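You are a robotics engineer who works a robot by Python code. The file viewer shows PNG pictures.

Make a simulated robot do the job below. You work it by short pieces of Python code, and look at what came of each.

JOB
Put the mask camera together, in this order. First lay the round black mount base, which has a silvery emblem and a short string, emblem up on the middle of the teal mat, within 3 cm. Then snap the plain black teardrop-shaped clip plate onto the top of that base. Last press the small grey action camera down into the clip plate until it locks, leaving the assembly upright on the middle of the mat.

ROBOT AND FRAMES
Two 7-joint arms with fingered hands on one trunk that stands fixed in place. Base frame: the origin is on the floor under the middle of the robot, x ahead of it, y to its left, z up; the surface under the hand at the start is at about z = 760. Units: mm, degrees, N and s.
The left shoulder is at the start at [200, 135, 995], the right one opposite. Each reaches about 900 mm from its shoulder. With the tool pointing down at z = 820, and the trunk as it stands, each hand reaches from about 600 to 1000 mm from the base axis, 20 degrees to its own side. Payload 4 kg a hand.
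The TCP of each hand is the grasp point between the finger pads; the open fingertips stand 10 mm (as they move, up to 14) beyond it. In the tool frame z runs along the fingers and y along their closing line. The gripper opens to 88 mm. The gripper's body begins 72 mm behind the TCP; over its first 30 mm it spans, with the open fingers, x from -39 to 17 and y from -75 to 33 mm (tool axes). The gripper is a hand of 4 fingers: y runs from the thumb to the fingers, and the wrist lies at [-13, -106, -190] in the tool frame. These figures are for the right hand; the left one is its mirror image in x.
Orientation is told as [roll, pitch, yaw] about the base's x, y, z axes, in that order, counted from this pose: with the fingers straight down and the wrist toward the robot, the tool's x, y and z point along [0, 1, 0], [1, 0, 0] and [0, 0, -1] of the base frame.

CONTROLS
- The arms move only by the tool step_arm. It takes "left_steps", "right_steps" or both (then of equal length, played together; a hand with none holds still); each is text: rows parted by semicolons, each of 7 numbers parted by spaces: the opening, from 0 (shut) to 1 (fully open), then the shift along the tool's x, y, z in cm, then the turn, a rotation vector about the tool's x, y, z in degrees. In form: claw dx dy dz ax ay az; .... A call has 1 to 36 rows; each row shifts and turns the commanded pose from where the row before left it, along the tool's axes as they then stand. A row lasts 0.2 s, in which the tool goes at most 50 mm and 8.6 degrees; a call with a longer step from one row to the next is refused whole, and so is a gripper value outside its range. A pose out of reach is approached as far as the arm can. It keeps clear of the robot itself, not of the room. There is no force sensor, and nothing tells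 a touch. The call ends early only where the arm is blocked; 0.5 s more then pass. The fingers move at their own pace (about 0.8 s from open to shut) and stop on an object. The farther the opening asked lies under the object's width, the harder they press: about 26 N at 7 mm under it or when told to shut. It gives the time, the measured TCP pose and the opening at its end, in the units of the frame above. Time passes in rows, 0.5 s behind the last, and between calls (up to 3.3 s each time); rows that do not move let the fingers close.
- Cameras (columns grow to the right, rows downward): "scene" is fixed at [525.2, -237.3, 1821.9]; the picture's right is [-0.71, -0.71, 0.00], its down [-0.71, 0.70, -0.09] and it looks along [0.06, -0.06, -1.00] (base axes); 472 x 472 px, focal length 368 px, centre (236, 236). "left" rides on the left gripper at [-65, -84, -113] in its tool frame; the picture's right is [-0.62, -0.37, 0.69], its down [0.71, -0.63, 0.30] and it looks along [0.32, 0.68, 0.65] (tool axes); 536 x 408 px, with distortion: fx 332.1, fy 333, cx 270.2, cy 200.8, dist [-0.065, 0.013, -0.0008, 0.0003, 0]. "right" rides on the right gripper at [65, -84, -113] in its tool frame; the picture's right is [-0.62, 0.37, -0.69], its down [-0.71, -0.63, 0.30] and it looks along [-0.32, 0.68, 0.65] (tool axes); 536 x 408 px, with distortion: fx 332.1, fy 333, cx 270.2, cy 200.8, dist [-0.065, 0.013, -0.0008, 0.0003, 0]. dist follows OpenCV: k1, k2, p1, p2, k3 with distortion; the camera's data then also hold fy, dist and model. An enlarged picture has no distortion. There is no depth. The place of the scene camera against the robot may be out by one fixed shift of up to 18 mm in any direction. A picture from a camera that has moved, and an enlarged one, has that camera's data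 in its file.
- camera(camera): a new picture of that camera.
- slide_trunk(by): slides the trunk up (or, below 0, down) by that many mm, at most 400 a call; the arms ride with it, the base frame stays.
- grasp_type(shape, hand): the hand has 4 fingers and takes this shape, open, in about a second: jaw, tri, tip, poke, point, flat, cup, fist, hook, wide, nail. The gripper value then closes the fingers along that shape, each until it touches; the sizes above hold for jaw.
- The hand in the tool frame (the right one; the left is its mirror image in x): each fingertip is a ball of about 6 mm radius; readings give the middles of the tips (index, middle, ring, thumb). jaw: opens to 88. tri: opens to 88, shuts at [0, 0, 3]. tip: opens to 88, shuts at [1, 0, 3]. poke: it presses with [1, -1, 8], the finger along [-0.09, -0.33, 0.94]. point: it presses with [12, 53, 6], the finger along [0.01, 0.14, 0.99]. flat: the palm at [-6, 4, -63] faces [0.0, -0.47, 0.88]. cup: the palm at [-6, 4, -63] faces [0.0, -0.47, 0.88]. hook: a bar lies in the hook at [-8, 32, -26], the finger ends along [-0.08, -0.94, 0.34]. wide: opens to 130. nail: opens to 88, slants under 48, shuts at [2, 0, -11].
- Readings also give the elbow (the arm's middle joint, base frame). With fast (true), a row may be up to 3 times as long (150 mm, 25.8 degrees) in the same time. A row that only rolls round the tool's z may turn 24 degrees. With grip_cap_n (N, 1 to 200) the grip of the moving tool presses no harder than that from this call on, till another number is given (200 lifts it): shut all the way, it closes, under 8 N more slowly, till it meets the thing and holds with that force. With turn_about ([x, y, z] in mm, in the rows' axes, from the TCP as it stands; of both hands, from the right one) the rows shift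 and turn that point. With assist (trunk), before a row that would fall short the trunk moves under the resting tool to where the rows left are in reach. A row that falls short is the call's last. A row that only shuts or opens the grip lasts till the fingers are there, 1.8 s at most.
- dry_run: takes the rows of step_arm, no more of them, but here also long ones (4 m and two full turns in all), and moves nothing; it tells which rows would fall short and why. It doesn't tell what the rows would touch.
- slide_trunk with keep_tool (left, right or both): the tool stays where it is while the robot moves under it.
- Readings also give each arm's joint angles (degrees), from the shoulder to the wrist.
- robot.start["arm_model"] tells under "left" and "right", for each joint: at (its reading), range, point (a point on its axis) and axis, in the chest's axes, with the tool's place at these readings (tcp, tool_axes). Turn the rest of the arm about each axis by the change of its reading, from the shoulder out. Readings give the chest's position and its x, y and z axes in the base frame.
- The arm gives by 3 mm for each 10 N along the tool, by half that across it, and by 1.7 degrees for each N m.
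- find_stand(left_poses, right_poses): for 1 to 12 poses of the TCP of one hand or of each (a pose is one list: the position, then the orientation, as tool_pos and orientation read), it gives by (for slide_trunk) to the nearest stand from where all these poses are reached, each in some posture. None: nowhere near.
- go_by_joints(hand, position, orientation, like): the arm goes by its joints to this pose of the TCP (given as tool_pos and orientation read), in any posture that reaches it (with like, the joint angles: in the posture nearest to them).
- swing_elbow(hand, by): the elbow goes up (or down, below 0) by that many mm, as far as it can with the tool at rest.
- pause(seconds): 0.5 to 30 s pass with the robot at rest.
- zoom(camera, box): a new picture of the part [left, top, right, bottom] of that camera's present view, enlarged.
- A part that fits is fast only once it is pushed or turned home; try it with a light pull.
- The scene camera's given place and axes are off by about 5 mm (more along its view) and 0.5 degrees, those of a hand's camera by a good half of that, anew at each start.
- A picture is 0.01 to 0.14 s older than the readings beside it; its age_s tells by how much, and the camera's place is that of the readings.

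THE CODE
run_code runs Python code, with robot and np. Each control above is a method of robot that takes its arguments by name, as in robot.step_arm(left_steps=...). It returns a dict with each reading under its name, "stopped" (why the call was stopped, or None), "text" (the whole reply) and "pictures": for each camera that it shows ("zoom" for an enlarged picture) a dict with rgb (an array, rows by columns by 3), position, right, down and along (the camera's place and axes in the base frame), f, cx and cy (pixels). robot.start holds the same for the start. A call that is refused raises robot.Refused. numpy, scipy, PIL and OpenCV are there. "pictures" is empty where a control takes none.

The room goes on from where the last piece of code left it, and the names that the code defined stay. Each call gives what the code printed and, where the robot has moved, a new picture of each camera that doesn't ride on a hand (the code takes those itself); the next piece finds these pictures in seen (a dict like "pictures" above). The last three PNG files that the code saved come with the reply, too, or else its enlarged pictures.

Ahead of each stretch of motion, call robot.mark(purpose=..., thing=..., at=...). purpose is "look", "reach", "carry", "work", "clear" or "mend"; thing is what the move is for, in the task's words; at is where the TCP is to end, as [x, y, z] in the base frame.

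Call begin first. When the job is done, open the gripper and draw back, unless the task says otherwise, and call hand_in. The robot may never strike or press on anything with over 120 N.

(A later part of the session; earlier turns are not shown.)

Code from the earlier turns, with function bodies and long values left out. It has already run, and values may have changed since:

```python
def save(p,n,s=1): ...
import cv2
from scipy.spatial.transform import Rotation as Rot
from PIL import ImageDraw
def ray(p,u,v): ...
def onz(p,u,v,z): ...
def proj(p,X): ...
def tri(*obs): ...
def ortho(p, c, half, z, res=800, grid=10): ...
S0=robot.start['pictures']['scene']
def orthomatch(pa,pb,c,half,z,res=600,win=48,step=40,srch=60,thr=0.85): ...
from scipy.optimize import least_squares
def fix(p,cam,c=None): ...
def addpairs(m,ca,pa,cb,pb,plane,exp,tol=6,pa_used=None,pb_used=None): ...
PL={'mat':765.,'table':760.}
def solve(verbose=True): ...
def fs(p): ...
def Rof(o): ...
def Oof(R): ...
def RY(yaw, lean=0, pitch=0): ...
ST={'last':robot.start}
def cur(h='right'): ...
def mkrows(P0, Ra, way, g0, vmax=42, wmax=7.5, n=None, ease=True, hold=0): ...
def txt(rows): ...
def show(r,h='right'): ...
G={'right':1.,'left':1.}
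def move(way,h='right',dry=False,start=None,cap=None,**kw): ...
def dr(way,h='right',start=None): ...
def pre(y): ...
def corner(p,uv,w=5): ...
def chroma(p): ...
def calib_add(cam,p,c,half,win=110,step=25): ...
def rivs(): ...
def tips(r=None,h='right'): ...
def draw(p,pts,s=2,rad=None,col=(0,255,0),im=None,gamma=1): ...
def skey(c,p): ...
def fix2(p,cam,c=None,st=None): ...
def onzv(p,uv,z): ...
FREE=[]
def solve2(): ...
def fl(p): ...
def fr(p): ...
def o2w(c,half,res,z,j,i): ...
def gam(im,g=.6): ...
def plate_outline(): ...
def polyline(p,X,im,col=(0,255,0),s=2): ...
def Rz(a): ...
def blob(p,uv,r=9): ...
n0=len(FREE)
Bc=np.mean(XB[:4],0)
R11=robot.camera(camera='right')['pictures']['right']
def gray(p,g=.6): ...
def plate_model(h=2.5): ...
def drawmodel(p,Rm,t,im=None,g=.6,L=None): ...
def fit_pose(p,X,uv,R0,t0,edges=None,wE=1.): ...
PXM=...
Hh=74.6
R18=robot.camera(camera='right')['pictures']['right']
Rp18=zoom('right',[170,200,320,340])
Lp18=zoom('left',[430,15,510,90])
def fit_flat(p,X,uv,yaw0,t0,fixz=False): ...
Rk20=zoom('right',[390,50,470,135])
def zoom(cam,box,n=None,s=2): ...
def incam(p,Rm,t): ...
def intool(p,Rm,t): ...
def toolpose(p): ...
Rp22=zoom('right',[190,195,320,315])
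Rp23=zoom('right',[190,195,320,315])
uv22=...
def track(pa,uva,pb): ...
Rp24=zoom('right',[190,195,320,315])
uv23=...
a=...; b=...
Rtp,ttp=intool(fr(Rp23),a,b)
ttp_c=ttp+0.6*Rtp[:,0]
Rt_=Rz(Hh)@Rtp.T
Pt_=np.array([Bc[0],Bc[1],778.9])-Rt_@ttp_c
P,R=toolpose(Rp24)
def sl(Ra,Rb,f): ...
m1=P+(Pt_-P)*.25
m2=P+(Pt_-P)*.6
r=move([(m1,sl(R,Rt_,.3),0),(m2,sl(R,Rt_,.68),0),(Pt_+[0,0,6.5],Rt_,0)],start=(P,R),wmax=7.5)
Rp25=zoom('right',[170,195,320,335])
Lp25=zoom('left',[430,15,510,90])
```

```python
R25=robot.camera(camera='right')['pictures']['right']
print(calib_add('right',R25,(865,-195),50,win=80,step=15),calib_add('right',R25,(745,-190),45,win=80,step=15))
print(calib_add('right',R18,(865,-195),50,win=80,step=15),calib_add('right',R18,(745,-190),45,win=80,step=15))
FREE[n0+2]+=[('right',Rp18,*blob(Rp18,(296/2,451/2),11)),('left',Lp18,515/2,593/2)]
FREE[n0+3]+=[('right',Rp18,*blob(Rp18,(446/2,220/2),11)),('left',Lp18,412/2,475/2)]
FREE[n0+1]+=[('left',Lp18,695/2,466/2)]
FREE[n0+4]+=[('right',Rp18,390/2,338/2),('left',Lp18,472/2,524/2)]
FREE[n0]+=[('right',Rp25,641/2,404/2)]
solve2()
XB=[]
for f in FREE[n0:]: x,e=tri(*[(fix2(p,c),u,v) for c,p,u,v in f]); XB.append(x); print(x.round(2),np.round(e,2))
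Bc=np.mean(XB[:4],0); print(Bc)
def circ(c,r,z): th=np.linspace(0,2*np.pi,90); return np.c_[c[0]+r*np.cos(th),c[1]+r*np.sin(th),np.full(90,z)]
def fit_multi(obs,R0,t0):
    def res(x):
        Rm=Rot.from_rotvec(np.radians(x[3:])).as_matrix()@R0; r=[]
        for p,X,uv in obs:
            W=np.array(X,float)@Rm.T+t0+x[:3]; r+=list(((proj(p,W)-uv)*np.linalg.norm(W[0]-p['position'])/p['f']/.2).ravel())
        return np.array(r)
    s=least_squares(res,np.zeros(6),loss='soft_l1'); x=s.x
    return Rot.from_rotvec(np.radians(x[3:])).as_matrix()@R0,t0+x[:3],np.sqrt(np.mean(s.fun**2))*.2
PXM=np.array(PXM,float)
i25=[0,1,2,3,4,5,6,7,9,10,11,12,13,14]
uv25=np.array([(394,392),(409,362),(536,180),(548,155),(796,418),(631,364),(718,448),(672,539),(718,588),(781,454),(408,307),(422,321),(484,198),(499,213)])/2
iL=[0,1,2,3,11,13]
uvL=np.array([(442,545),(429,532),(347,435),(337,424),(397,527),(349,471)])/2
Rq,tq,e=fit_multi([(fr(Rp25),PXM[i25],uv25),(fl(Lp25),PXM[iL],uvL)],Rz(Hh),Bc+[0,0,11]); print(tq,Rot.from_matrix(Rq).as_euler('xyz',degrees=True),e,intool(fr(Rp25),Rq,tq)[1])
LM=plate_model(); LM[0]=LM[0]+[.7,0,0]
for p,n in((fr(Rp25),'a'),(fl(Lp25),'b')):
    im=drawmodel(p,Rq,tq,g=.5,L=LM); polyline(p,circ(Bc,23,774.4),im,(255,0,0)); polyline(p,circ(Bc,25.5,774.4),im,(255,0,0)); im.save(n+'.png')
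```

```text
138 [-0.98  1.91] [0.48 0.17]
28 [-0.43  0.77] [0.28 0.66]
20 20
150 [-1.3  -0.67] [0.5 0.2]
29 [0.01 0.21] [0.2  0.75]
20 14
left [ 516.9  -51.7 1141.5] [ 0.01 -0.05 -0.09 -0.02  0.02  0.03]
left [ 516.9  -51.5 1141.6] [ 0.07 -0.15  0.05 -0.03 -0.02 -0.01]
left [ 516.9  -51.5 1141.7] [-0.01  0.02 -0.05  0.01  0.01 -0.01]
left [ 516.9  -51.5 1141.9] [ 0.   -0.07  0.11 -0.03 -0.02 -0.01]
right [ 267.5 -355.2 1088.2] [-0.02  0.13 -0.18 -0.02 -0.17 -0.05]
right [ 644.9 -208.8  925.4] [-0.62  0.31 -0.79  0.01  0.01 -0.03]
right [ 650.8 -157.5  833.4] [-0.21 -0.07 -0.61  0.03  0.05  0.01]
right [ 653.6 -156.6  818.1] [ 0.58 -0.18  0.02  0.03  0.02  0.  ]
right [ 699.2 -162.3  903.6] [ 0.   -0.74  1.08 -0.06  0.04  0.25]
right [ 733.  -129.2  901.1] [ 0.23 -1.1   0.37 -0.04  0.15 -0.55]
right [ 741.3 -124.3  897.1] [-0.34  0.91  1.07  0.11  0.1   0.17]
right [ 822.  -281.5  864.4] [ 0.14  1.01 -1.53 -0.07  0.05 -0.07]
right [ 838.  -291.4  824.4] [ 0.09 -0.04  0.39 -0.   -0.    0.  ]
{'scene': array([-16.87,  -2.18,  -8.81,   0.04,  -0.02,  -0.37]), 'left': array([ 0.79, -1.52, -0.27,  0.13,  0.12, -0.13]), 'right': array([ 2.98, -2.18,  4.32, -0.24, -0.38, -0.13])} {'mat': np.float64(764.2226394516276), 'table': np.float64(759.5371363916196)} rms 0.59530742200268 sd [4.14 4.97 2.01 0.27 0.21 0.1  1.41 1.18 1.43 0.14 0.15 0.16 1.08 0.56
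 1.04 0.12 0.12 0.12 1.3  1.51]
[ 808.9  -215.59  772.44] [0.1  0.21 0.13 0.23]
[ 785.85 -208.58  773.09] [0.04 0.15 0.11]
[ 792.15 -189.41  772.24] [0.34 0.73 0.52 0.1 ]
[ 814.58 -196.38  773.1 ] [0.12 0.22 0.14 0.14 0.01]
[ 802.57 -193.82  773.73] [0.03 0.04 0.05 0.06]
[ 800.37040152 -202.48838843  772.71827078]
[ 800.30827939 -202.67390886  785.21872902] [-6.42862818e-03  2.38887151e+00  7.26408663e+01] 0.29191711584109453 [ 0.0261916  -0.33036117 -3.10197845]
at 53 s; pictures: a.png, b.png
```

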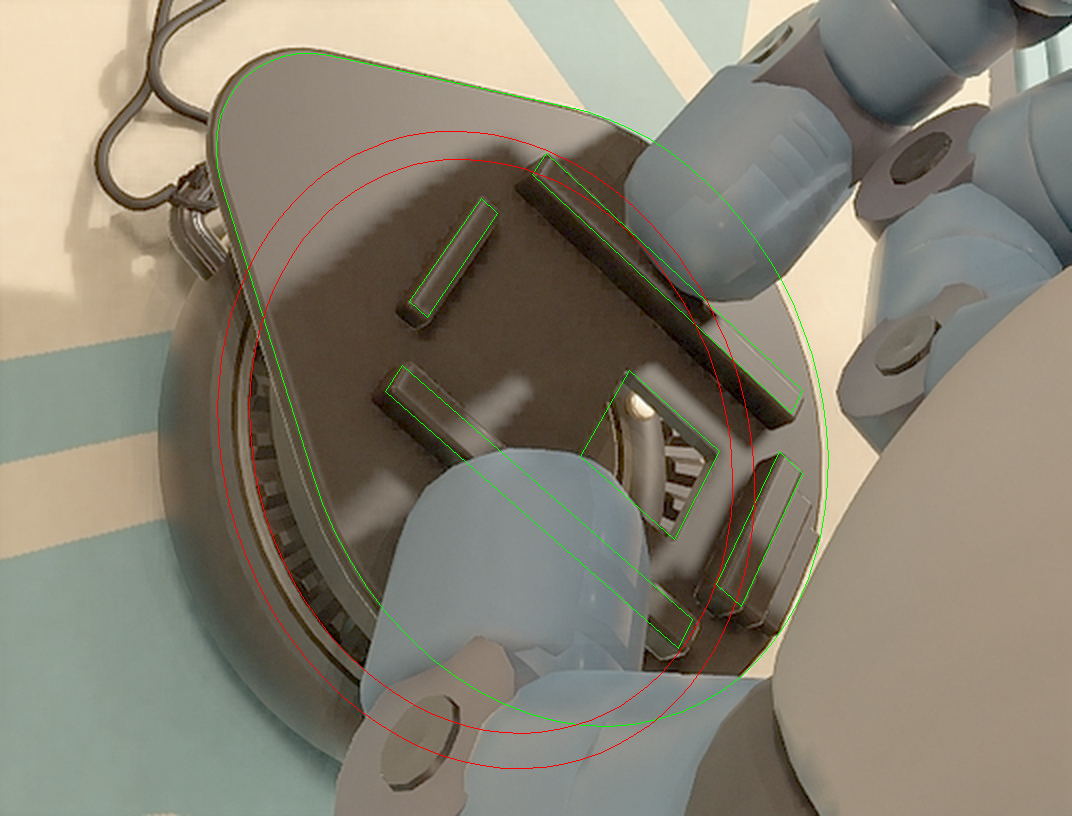

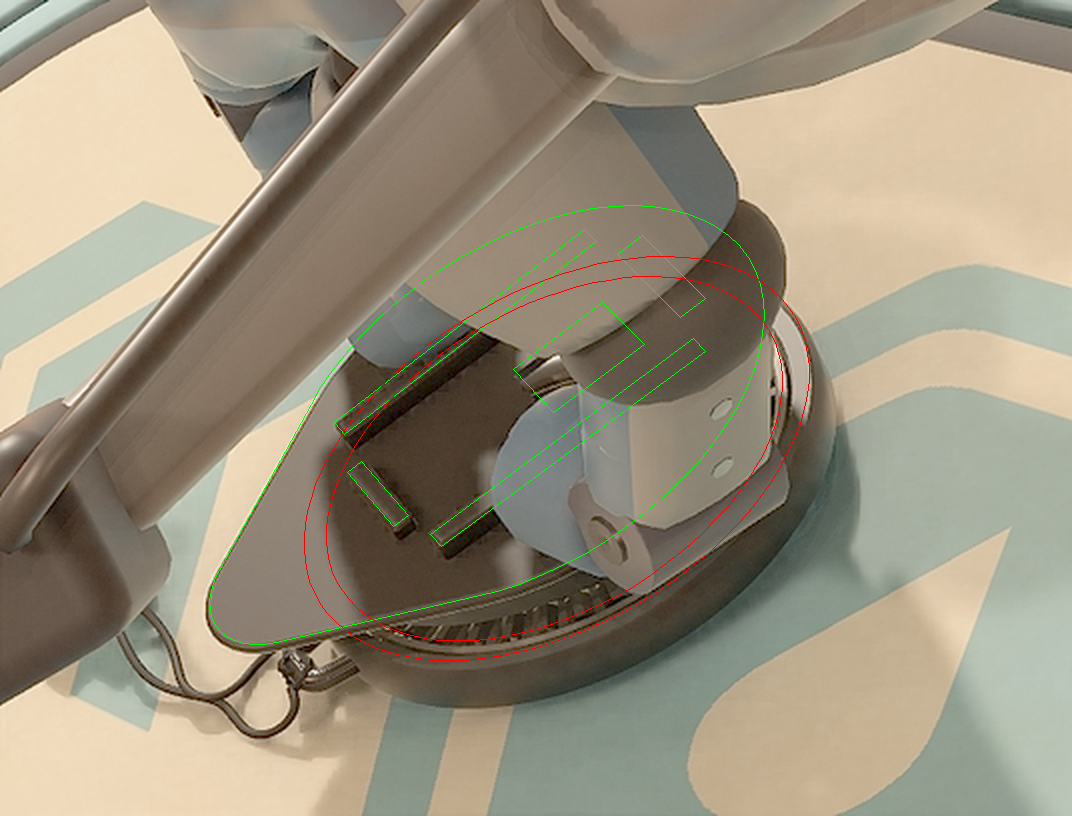

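```python
def wmove(ds,g,h='right',cap=None,R=None):
    R=cur(h)[1] if R is None else R
    rows=[[g,*(R.T@np.array(d,float)/10),0,0,0] for d in ds]; a={h+'_steps':txt(rows)}
    if cap: a['grip_cap_n']=cap
    r=robot.step_arm(**a); ST['last']=r; G[h]=g; show(r,h); return r
r=wmove([(0,-.2,-4),(0,0,-3),(0,0,-1.5)],0)
Rp26=zoom('right',[170,195,320,335]); draw(Rp26,[],gamma=.5).save('a.png')
Lp26=zoom('left',[430,15,510,90]); im=drawmodel(fl(Lp26),Rz(72.6),np.r_[Bc[:2],777.5],g=.6,L=LM); im.save('b.png')
```

```text
t 53.3 stop None pos [802.6, -203.4, 774.5] ori [6.3, 0.1, -15.3] w 20.0 
 tips [[2.3, 16.1, -10.8], [-7.1, -2.0, -48.8], [-21.4, -3.3, -55.6], [0.8, -18.6, -10.4]] 
 q [47.2, 67.3, 60.2, 99.6, 67.0, -40.4, -92.6] elbow [456.1, -363.3, 1117.3] chest [201.6, 0.1, 994.6]
at 53 s; pictures: scene, a.png, b.png
```

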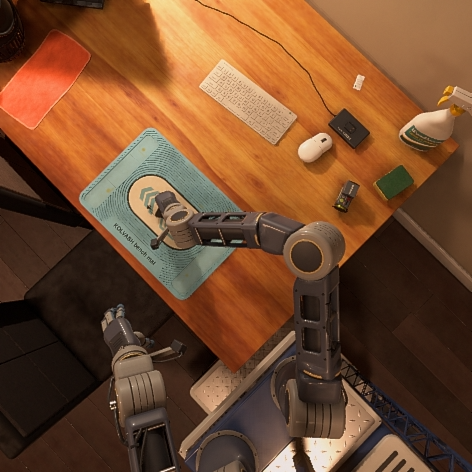

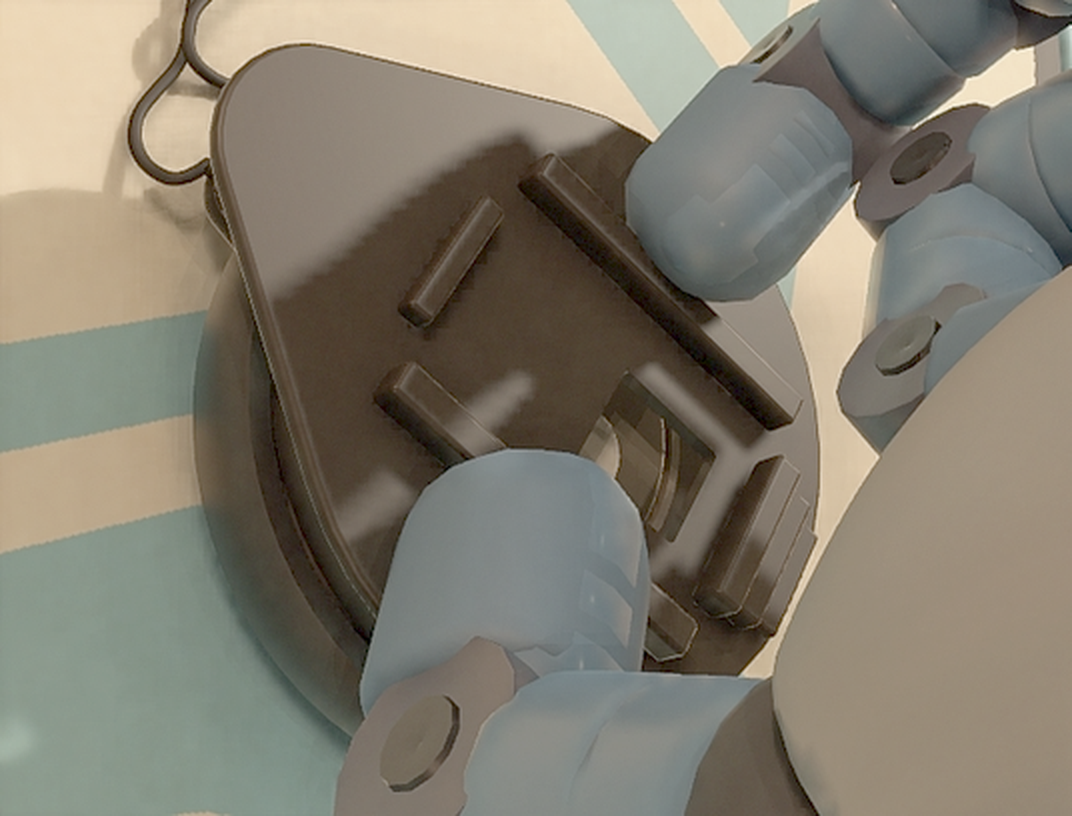

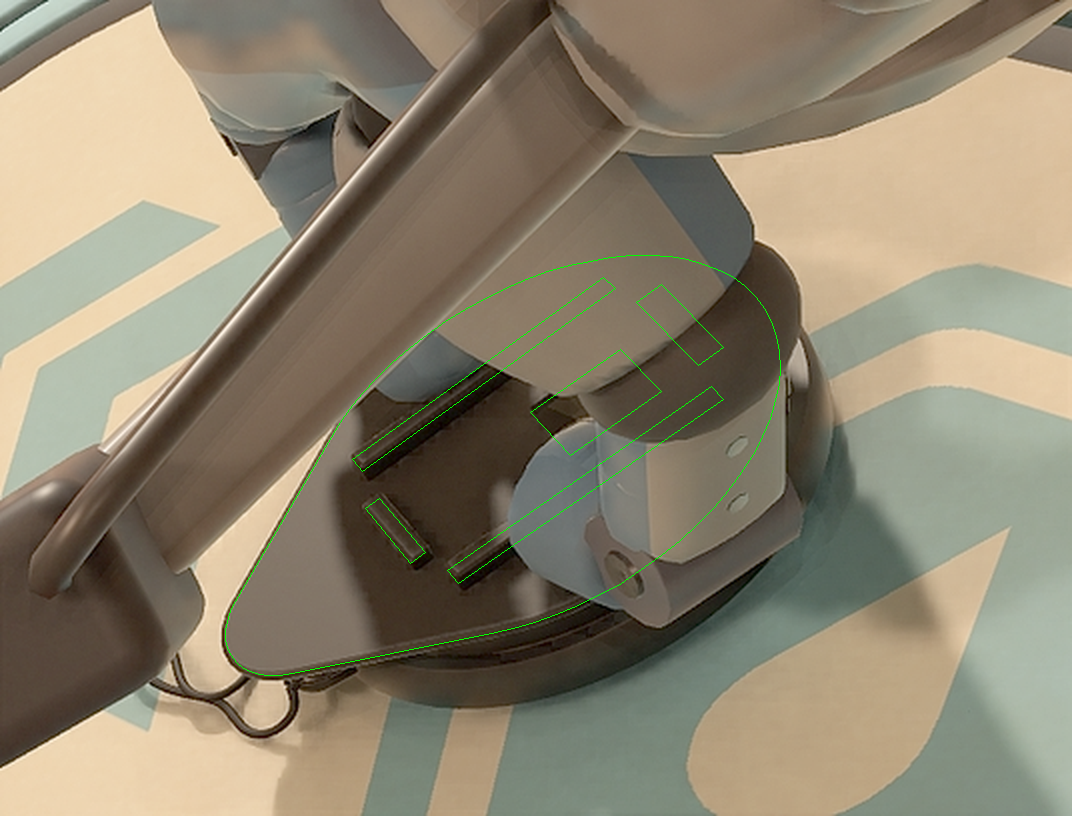

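```python
robot.mark(purpose='work',thing='teardrop-shaped clip plate',at=[802,-203,772])
r=wmove([(0,0,-3),(0,0,-3),(0,0,-2.5)],0)
Rp27=zoom('right',[170,195,320,335]); draw(Rp27,[],gamma=.5).save('a.png')
Lp27=zoom('left',[430,15,510,90]); im=drawmodel(fl(Lp27),Rz(72.6),np.r_[Bc[:2],777.5],g=.6,L=LM); im.save('b.png')
```

```text
t 54.4 stop None pos [802.7, -201.7, 771.8] ori [6.4, -0.3, -15.4] w 22.6 
 tips [[2.1, 15.7, -12.0], [-7.1, -2.0, -48.8], [-21.4, -3.3, -55.6], [3.0, -17.9, -12.4]] 
 q [47.5, 68.3, 60.7, 99.6, 65.7, -41.0, -92.3] elbow [453.2, -366.0, 1113.2] chest [200.7, -1.3, 995.1]
at 54 s; pictures: scene, a.png, b.png
```

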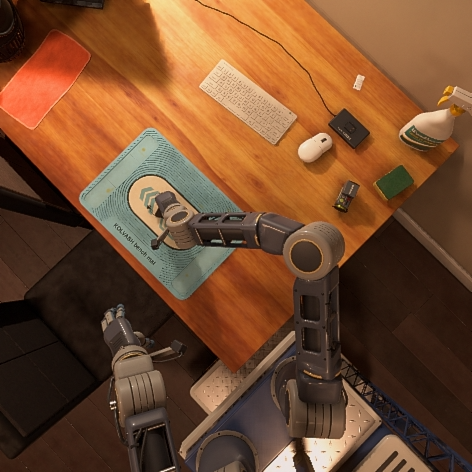

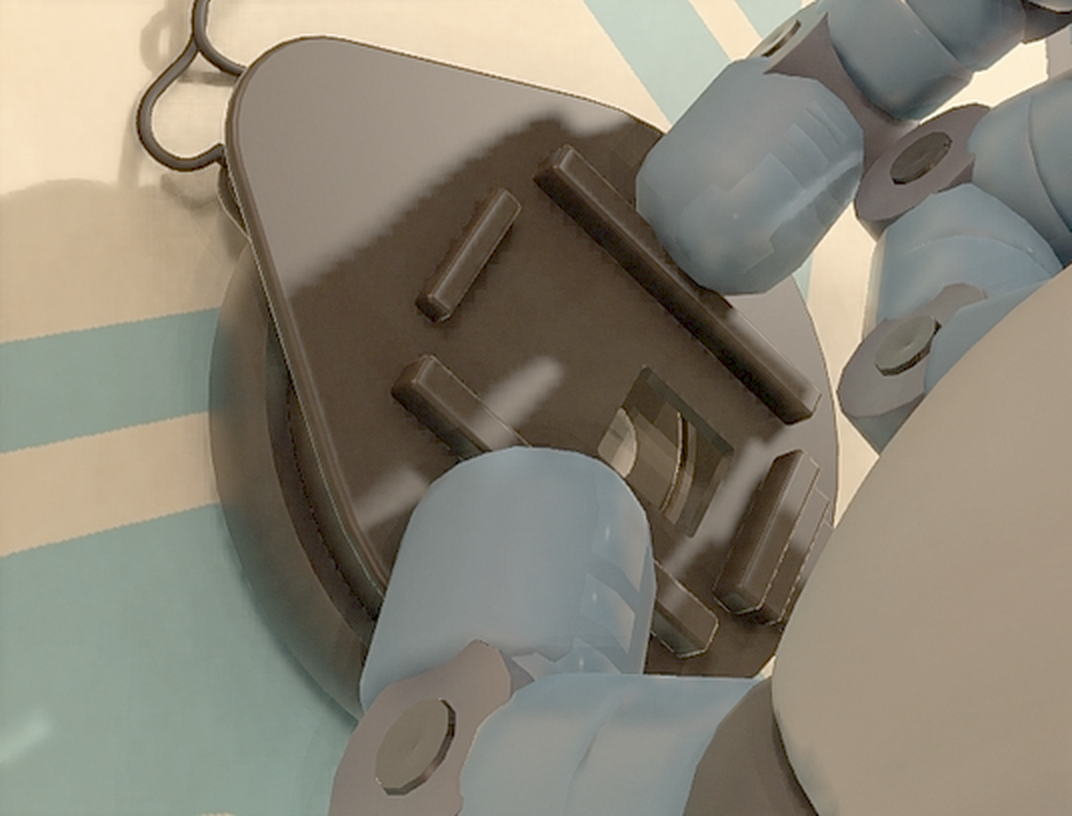

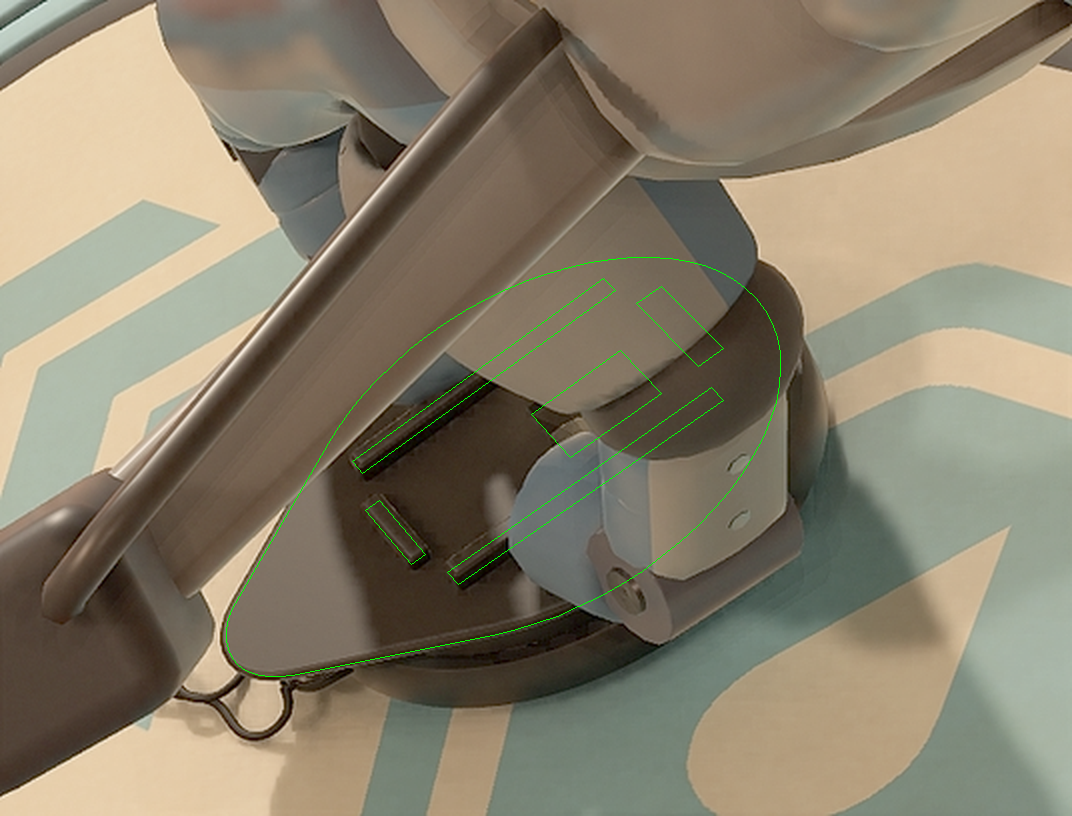

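```python
r=wmove([(0,0,4.5),(0,0,4),(0,0,3.5)],0)
Rp28=zoom('right',[170,195,320,335]); draw(Rp28,[],gamma=.5).save('a.png')
Lp28=zoom('left',[430,15,510,90]); im=drawmodel(fl(Lp28),Rz(72.6),np.r_[Bc[:2],777.5],g=.6,L=LM); im.save('b.png')
```

```text
t 55.3 stop None pos [801.9, -202.8, 775.9] ori [6.3, 0.2, -15.3] w 20.2 
 tips [[1.8, 15.8, -11.1], [-7.1, -2.0, -48.8], [-21.4, -3.3, -55.6], [2.0, -18.6, -10.6]] 
 q [47.5, 67.5, 60.7, 99.7, 67.1, -40.8, -93.0] elbow [456.1, -361.5, 1116.2] chest [202.3, -0.9, 995.4]
at 55 s; pictures: scene, a.png, b.png
```

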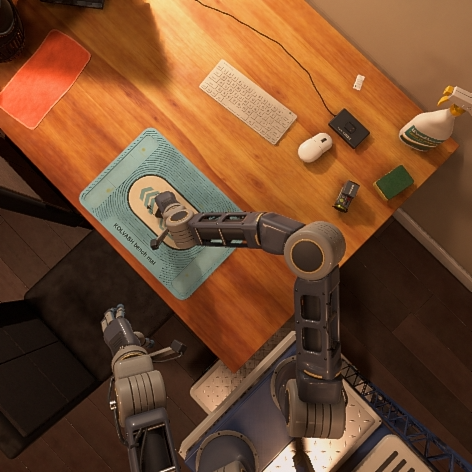

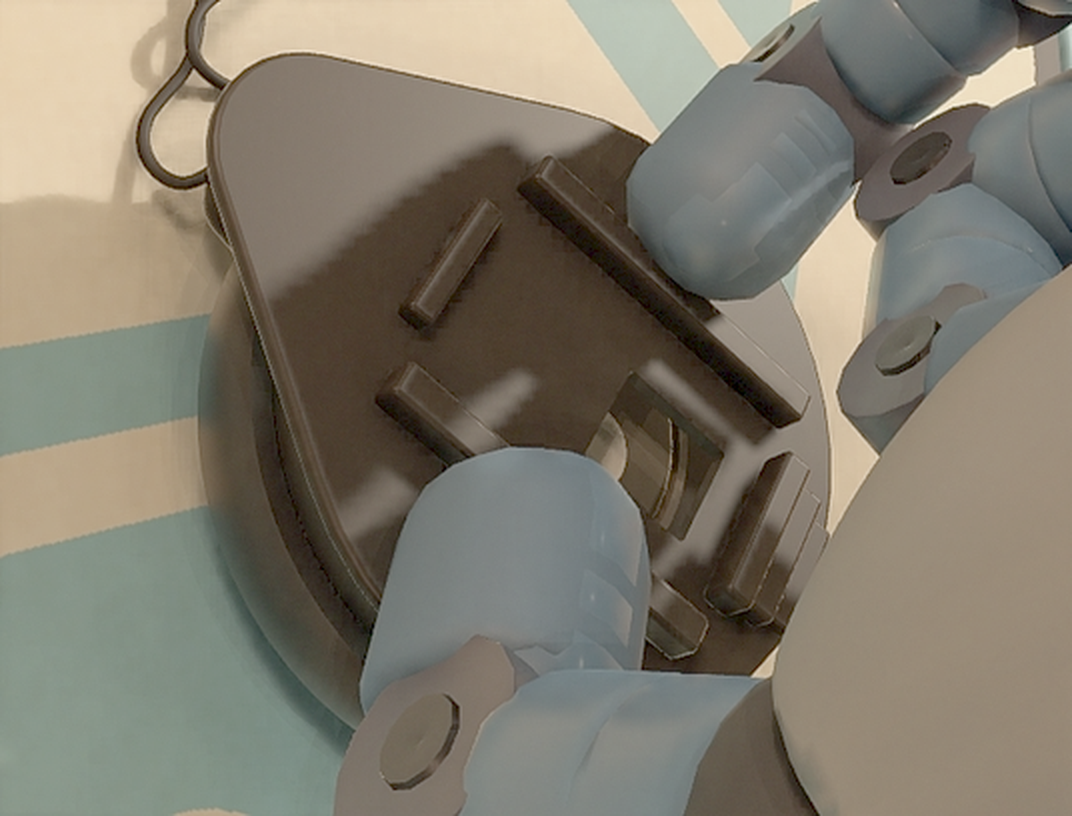

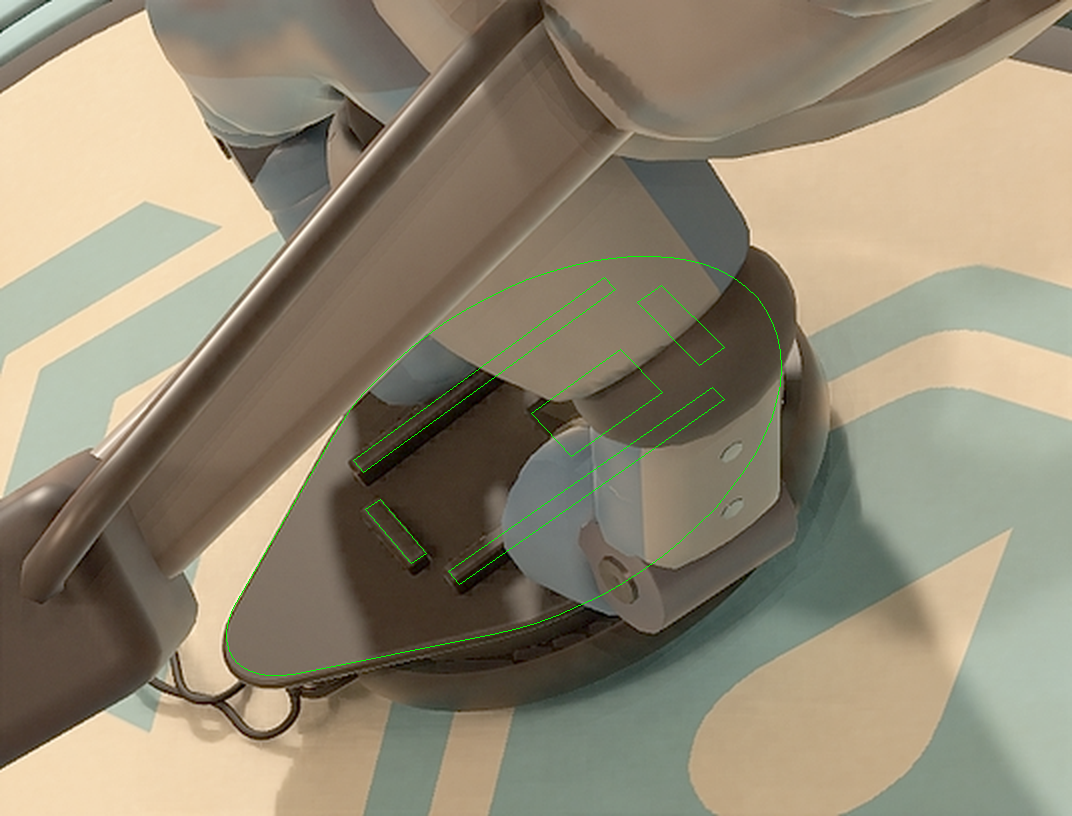

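```python
r=wmove([(0,0,3.2)],0)
Rp29=zoom('right',[170,195,320,335]); draw(Rp29,[],gamma=.5).save('a.png')
Lp29=zoom('left',[430,15,510,90]); im=drawmodel(fl(Lp29),Rz(72.6),np.r_[Bc[:2],777.5],g=.6,L=LM); im.save('b.png')
```

```text
t 55.8 stop None pos [801.9, -201.8, 778.9] ori [6.3, 0.2, -15.3] w 20.1 
 tips [[1.8, 15.8, -11.1], [-7.1, -2.0, -48.8], [-21.4, -3.3, -55.6], [3.0, -16.6, -11.0]] 
 q [47.4, 67.2, 60.9, 99.7, 67.7, -40.8, -93.2] elbow [451.9, -362.0, 1117.8] chest [202.3, -0.9, 995.5]
at 56 s; pictures: scene, a.png, b.png
```

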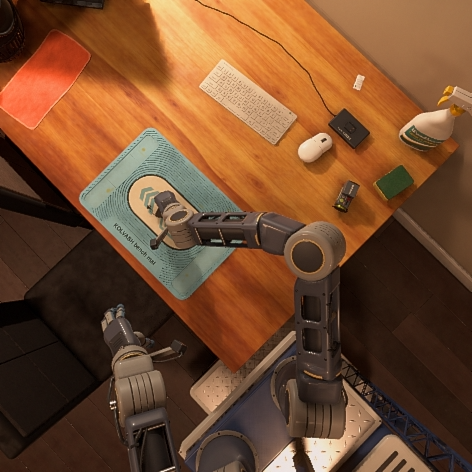

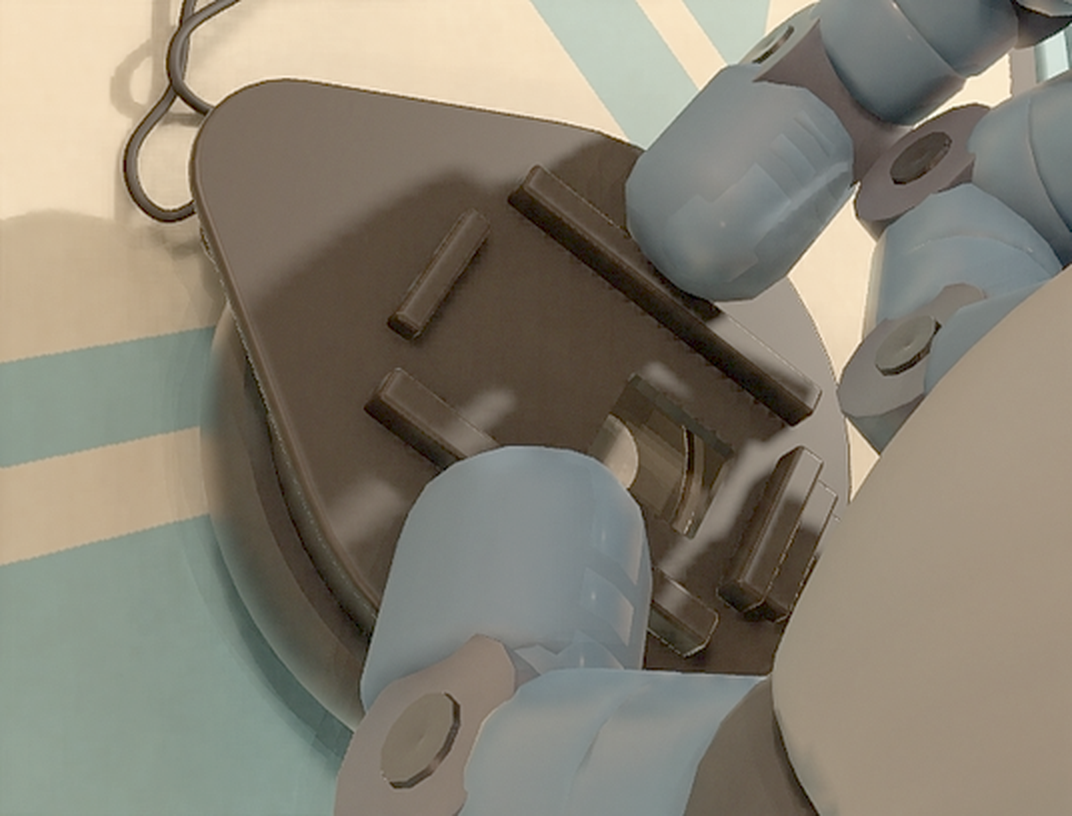

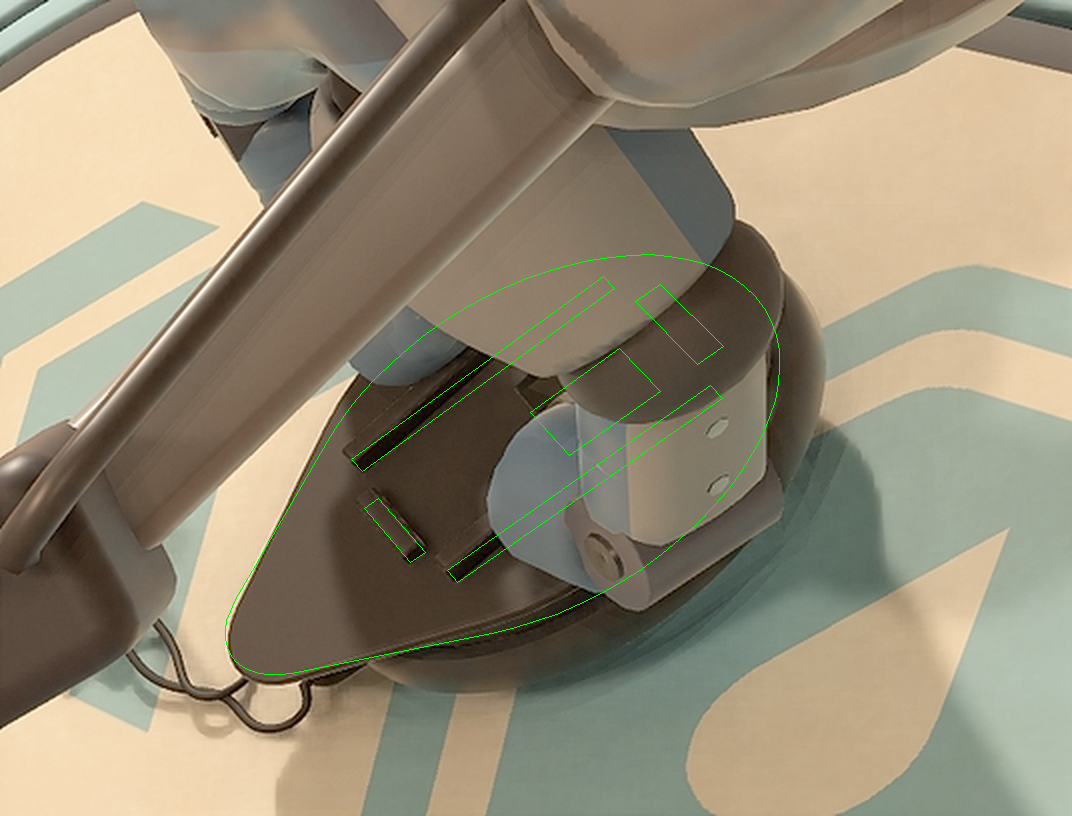

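```python
r=wmove([(0,0,-3),(0,0,-2.0)],0)
robot.mark(purpose='clear',thing='teardrop-shaped clip plate',at=[802,-202,790])
r=robot.step_arm(right_steps='0.4 0 0 0 0 0 0'); ST['last']=r; G['right']=.4; show(r)
Rp30=zoom('right',[170,195,320,335]); draw(Rp30,[],gamma=.5).save('a.png')
Sk=zoom('scene',[325,175,367,217]); 
K={'lid_fl':((412,388),(665,315)),'lid_fr':((667,505),(748,397)),'lid_rl':((524,134),(590,103)),'lcd_ft':((294,541),(516,496)),'lcd_fb':((265,559),(413,547)),'lcd_rt':((419,262),(442,265)),'btn':((376,570),(609,498)),'hous_fl':((358,426),(517,387))}
KX={}
for k,(a,b) in K.items():
    KX[k],e=tri((fs(Sk),a[0]/2,a[1]/2),(fr(Rk20),b[0]/2,b[1]/2)); print(k,KX[k].round(1),np.round(e,2))
```

```text
t 57.2 stop None pos [802.9, -201.6, 775.2] ori [6.3, 0.1, -15.3] w 20.1 
 tips [[1.1, 14.7, -11.2], [-7.1, -2.0, -48.8], [-21.4, -3.3, -55.6], [2.7, -18.4, -10.9]] 
 q [47.2, 67.6, 60.5, 99.6, 66.8, -40.8, -92.6] elbow [456.1, -362.2, 1114.7] chest [202.2, -0.9, 995.6]
t 58.4 stop None pos [802.8, -201.2, 774.8] ori [6.3, 0.2, -15.3] w 35.0 
 tips [[1.4, 24.0, -11.7], [-7.1, -3.0, -41.0], [-20.7, -6.1, -46.5], [2.2, -24.1, -10.4]] 
 q [47.2, 67.6, 60.5, 99.6, 66.9, -40.8, -92.6] elbow [456.1, -362.2, 1114.7] chest [202.3, -0.9, 995.5]
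lid_fl [ 480.6 -592.4  814.3] [0.06 0.06]
lid_fr [ 448.1 -604.4  814.9] [0.2 0.2]
lid_rl [ 493.4 -625.9  814.1] [0.31 0.31]
lcd_ft [ 476.3 -576.6  789.8] [0.52 0.52]
lcd_fb [ 476.2 -577.1  774.7] [0.26 0.26]
lcd_rt [ 490.2 -613.9  789.8] [0.36 0.36]
btn [ 466.8 -578.1  798.9] [0.28 0.28]
hous_fl [ 481.2 -591.7  794.1] [0.64 0.64]
at 58 s; pictures: scene, a.png
```

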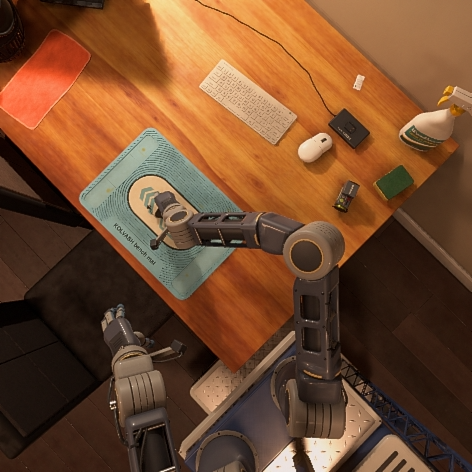

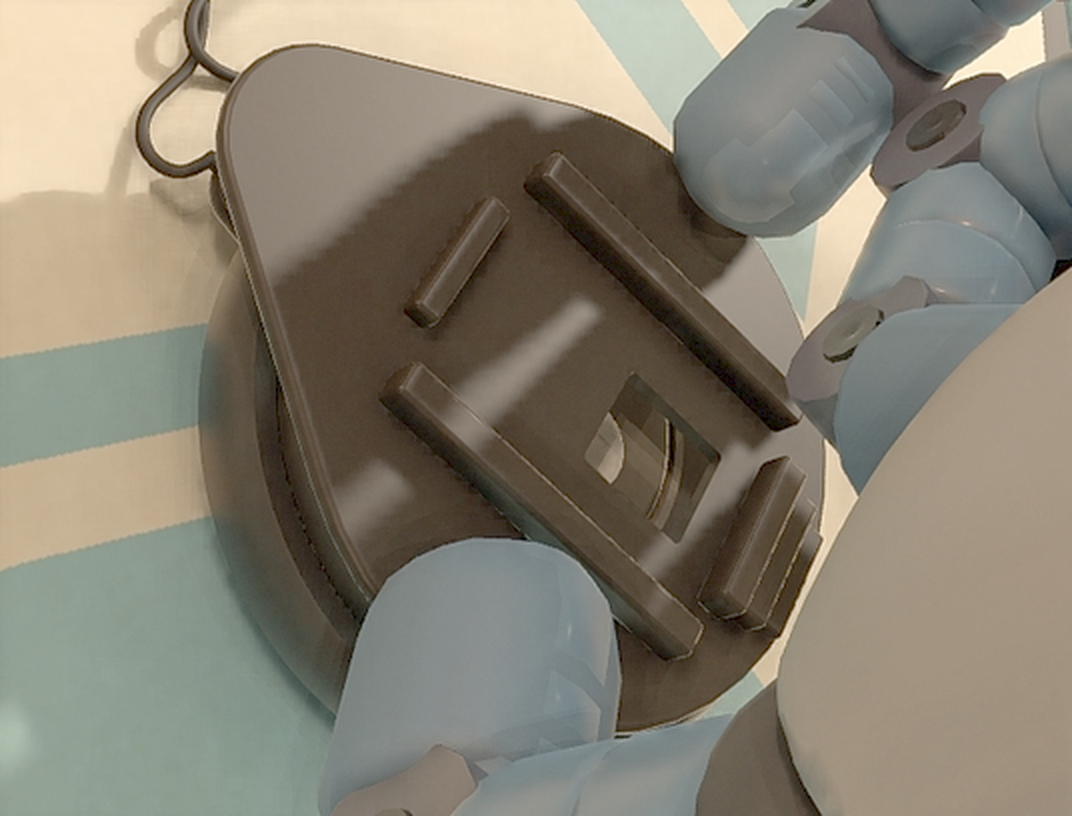

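```python
kh=110.5; Rk=Rz(kh); K0=(KX['lid_fl']+KX['lid_fr'])/2; K0[2]=PL['table']; print(K0)
def sideview(p,Rm,t,v,half=45,res=900,uc=0,wc=28):
    s=2*half/res; ii,jj=np.mgrid[0:res,0:res]
    L=np.stack([uc-half+(jj+.5)*s,np.full(ii.shape,v),wc+half-(ii+.5)*s],-1).reshape(-1,3)
    uv=proj(p,L@Rm.T+t).reshape(res,res,2).astype(np.float32)
    im=gam(cv2.remap(p['rgb'],uv[...,0]-.5,uv[...,1]-.5,cv2.INTER_CUBIC)); d=ImageDraw.Draw(im,'RGBA')
    for a in range(-60,80,5):
        j=(a-uc+half)/s; d.line([j,0,j,res],fill=(255,255,0,60)); d.text((j,0),str(a))
        i=(wc+half-a)/s; d.line([0,i,res,i],fill=(255,255,0,60)); d.text((0,i),str(a))
    return im
sideview(fr(Rk20),Rk,K0,-17.2).save('a.png'); sideview(fr(Rk20),Rk,K0,-9.8).save('b.png')
gam(ortho(fs(Sk),K0[:2],45,794,900,10)).save('c.png')
for k,x in KX.items(): print(k,(Rk.T@(x-K0)).round(1))
```

```text
[ 464.34828189 -598.40670937  759.53713639]
lid_fl [ -0.1 -17.3  54.8]
lid_fr [ 0.1 17.3 55.3]
lid_rl [-35.9 -17.6  54.6]
lcd_ft [ 16.3 -18.8  30.2]
lcd_fb [ 15.8 -18.5  15.2]
lcd_rt [-23.5 -18.8  30.3]
btn [18.2 -9.4 39.4]
hous_fl [  0.4 -18.2  34.5]
at 58 s; pictures: a.png, b.png, c.png
```

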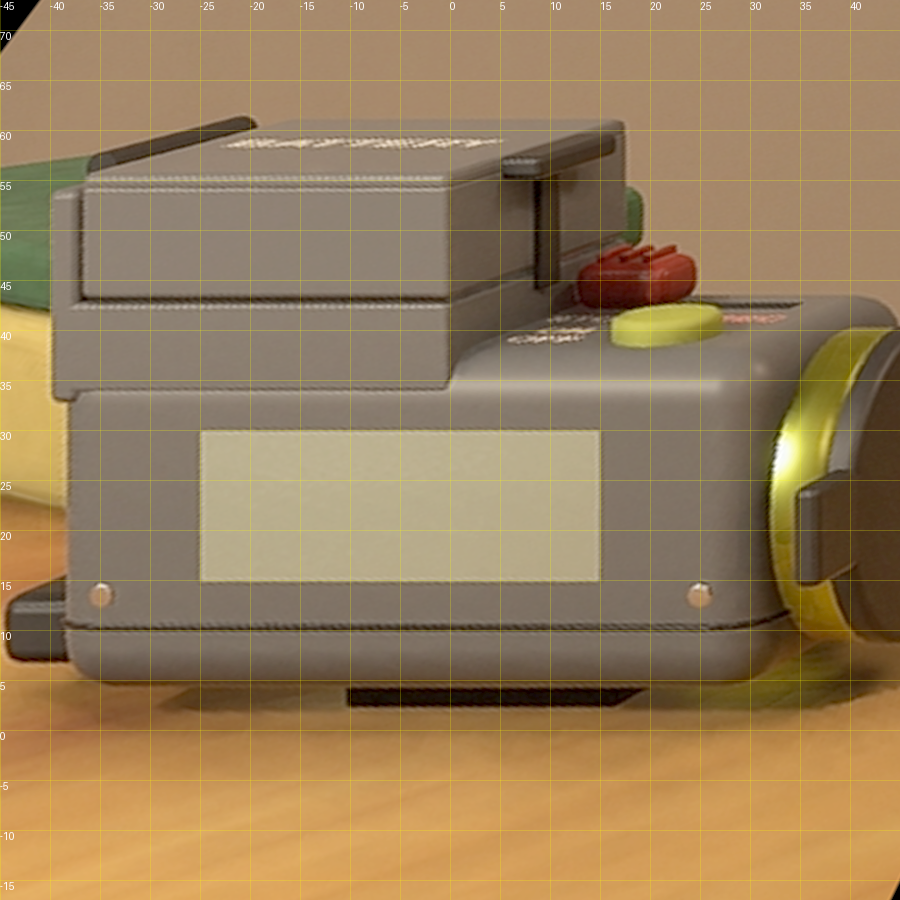

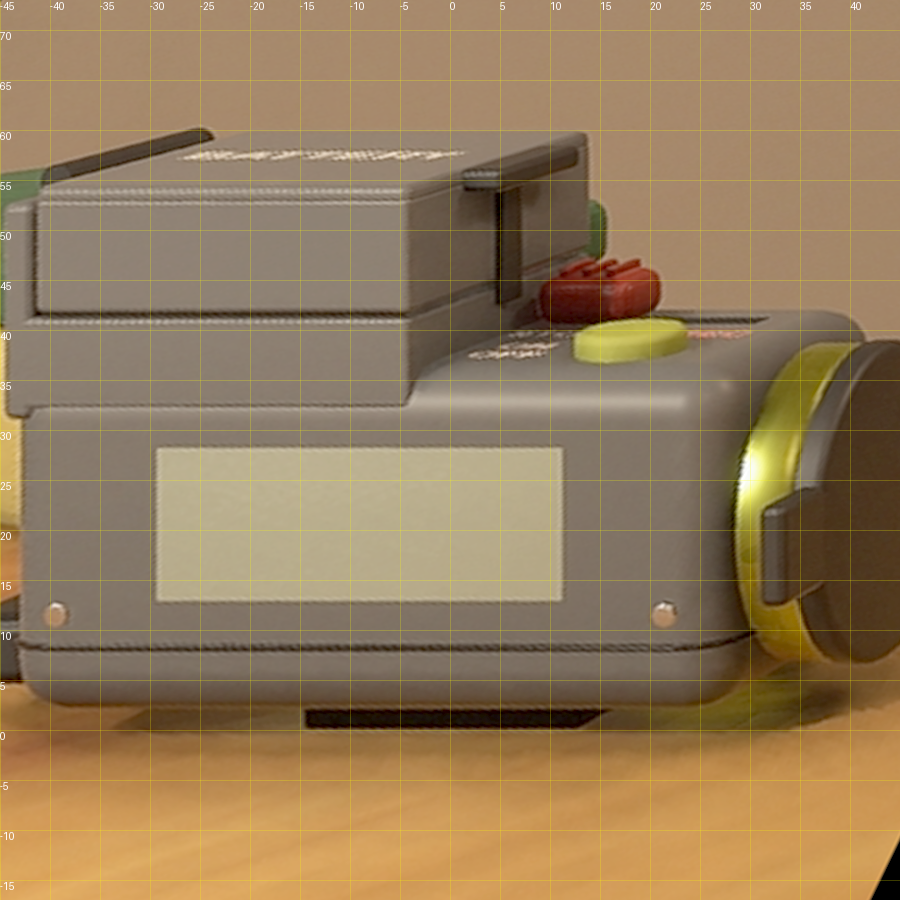

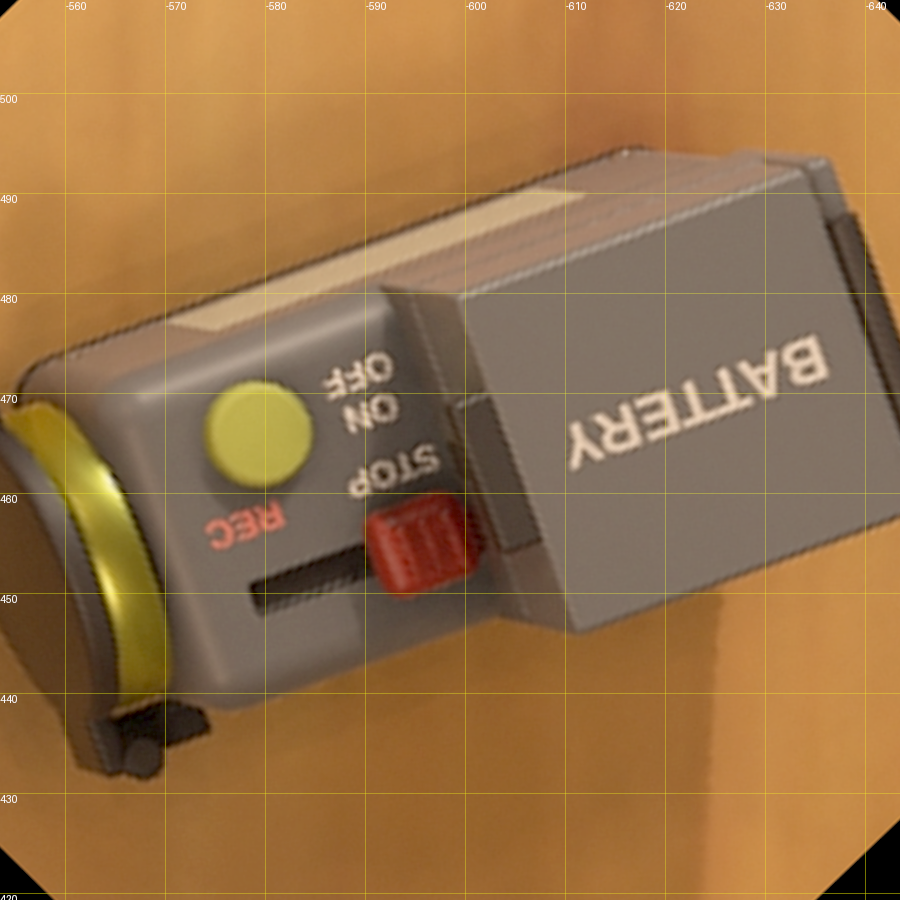

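```python
for n,uv,z in (('bottle base',(412,137),760),('bottle top',(455,95),1000),('sponge',(394,182),790),('mouse',(315,147),790),('adapter',(350,128),790)): print(n,onz(fs(S0),*uv,z).round(0))
# curled middle finger joints in the tool frame
for uv in ((300,255),(314,215),(290,265)):
    o,d=ray(fix(R11,'right'),*uv); Pq,Rq_=toolpose(R11); o=Rq_.T@(o-Pq); d=Rq_.T@d; print(uv,(o+d*(0-o[0])/d[0]).round(1))
P,R=cur()
Rg=RY(kh-90); Pgk=K0+Rk@np.array([-4.5,0,30])-Rg@np.array([0,-.5,3.3]); print(Pgk)
way=[(P+[-3,-3,30],RY(-13,-4),.5),(np.array([640,-400,865]),RY(5),.7),(Pgk+[0,0,52],Rg,.8)]
move(way,dry=True)
print(dr(way+[(Pgk,Rg,.8),(Pgk+[0,0,60],Rg,.8),(np.array([800,-203,835]),RY(-17),.8),(np.array([800,-203,800]),RY(-17),.8)]))
```

```text
bottle base [ 450. -880.  760.]
bottle top [ 468. -880. 1000.]
sponge [ 398. -727.  790.]
mouse [ 630. -638.  790.]
adapter [ 598. -752.  790.]
(300, 255) [  0.   -1.9 -30.7]
(314, 215) [  0.   22.  -28.9]
(290, 265) [  0.   -6.1 -27.4]
[ 466.3925512  -602.44663053  792.83713639]
16 rows: right hand would fall short: row 10, 11, 12, 13, 14, 15, 16 (row 10: joint 7 at its end (1 is at the shoulder); short by 20.0 mm and 2.0 degrees; another posture of the arm reaches the last pose; with assist the robot looks for a place from which the rows are in reach)
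right fingertips at the last pose, as now bent (base frame): [[488.0, -595.0, 854.0], [466.0, -612.0, 884.0], [468.0, -626.0, 890.0], [443.0, -611.0, 854.0]]
right hand would fall short: row 3, 4, 5, 6 (row 3: joint 7 at its end (1 is at the shoulder); short by 228.0 mm and 13.0 degrees; another posture of the arm reaches the last pose; with assist the robot looks for a place from which the rows are in reach)
at 58 s; pictures: scene
```

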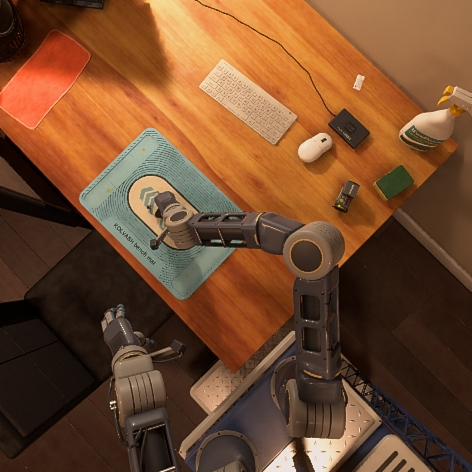

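```python
AM=robot.start['arm_model']
def FK(q,h='right',chest=None):
    m=AM[h]; chest=np.array(ST['last']['chest position']) if chest is None else chest
    Rm=np.eye(3); t=np.zeros(3); pts=[]
    for i in range(7):
        p=np.array(m['point'][i]); a=np.array(m['axis'][i]); pts.append(Rm@p+t+chest)
        Rj=Rot.from_rotvec(a/np.linalg.norm(a)*np.radians(q[i]-m['at'][i])).as_matrix()
        t=t+Rm@(p-Rj@p); Rm=Rm@Rj
    return Rm@np.array(m['tcp'])+t+chest,Rm@np.array(m['tool_axes']).T,np.array(pts)
q0=np.array(ST['last']['right_joint angles']); a,b,c=FK(q0); print(a.round(1),Oof(b).round(1),c[3].round(0))
def IK(P,R,q0,j3=None,h='right'):
    rg=np.array(AM[h]['range'])
    def res(q):
        a,b,_=FK(q,h); r=list(a-P)+list(Rot.from_matrix(b@R.T).as_rotvec(degrees=True)*3)
        r+=[(q[2]-j3)*.5] if j3 is not None else list((q-q0)*.002)
        return r
    s=least_squares(res,np.clip(q0,rg[:,0]+1,rg[:,1]-1),bounds=(rg[:,0],rg[:,1])); return s.x,np.linalg.norm(s.fun[:6])
for j3 in (-40,-20,0,20,40,60):
    q,e=IK(Pgk,Rg,np.array([75,30,j3,100,50,30,-130.]),j3); print(j3,q.round(0),round(e,1),FK(q)[2][3].round(0))
for j3 in (-20,0,20,40,60):
    q,e=IK(np.array([800,-203,830]),RY(-15),q0,j3); print(j3,q.round(0),round(e,1),FK(q)[2][3].round(0))
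```

```text
[ 802.6 -202.1  777. ] [  6.3   0.  -15.4] [ 456. -363. 1117.]
-40 [  47.   58.  -40.   87.   76.   76. -138.] 0.0 [ 403. -386. 1162.]
-20 [  59.   52.  -20.   87.   62.   64. -133.] 0.0 [ 349. -405. 1188.]
0 [  72.   51.    0.   87.   47.   55. -125.] 0.0 [ 296. -423. 1196.]
20 [  85.   52.   20.   87.   29.   47. -114.] 0.0 [ 242. -440. 1188.]
40 [ 97.  58.  40.  87.   6.  44. -97.] 0.0 [ 188. -457. 1162.]
60 [106.  68.  60.  87. -24.  46. -76.] 0.0 [ 137. -473. 1111.]
-20 [ -8.  43. -20. 100.  65.   6. -51.] 0.0 [ 470. -109. 1237.]
0 [   6.   41.    0.  100.  117.   -6. -109.] 0.0 [ 464. -163. 1243.]
20 [ 20.  43.  20. 100.  94. -16. -95.] 0.0 [ 459. -218. 1237.]
40 [ 34.  48.  40. 100.  85. -29. -95.] 0.0 [ 454. -276. 1215.]
60 [ 45.  59.  60. 100.  77. -44. -99.] 0.0 [ 450. -337. 1166.]
at 58 s; pictures: none, as the robot has not moved
```

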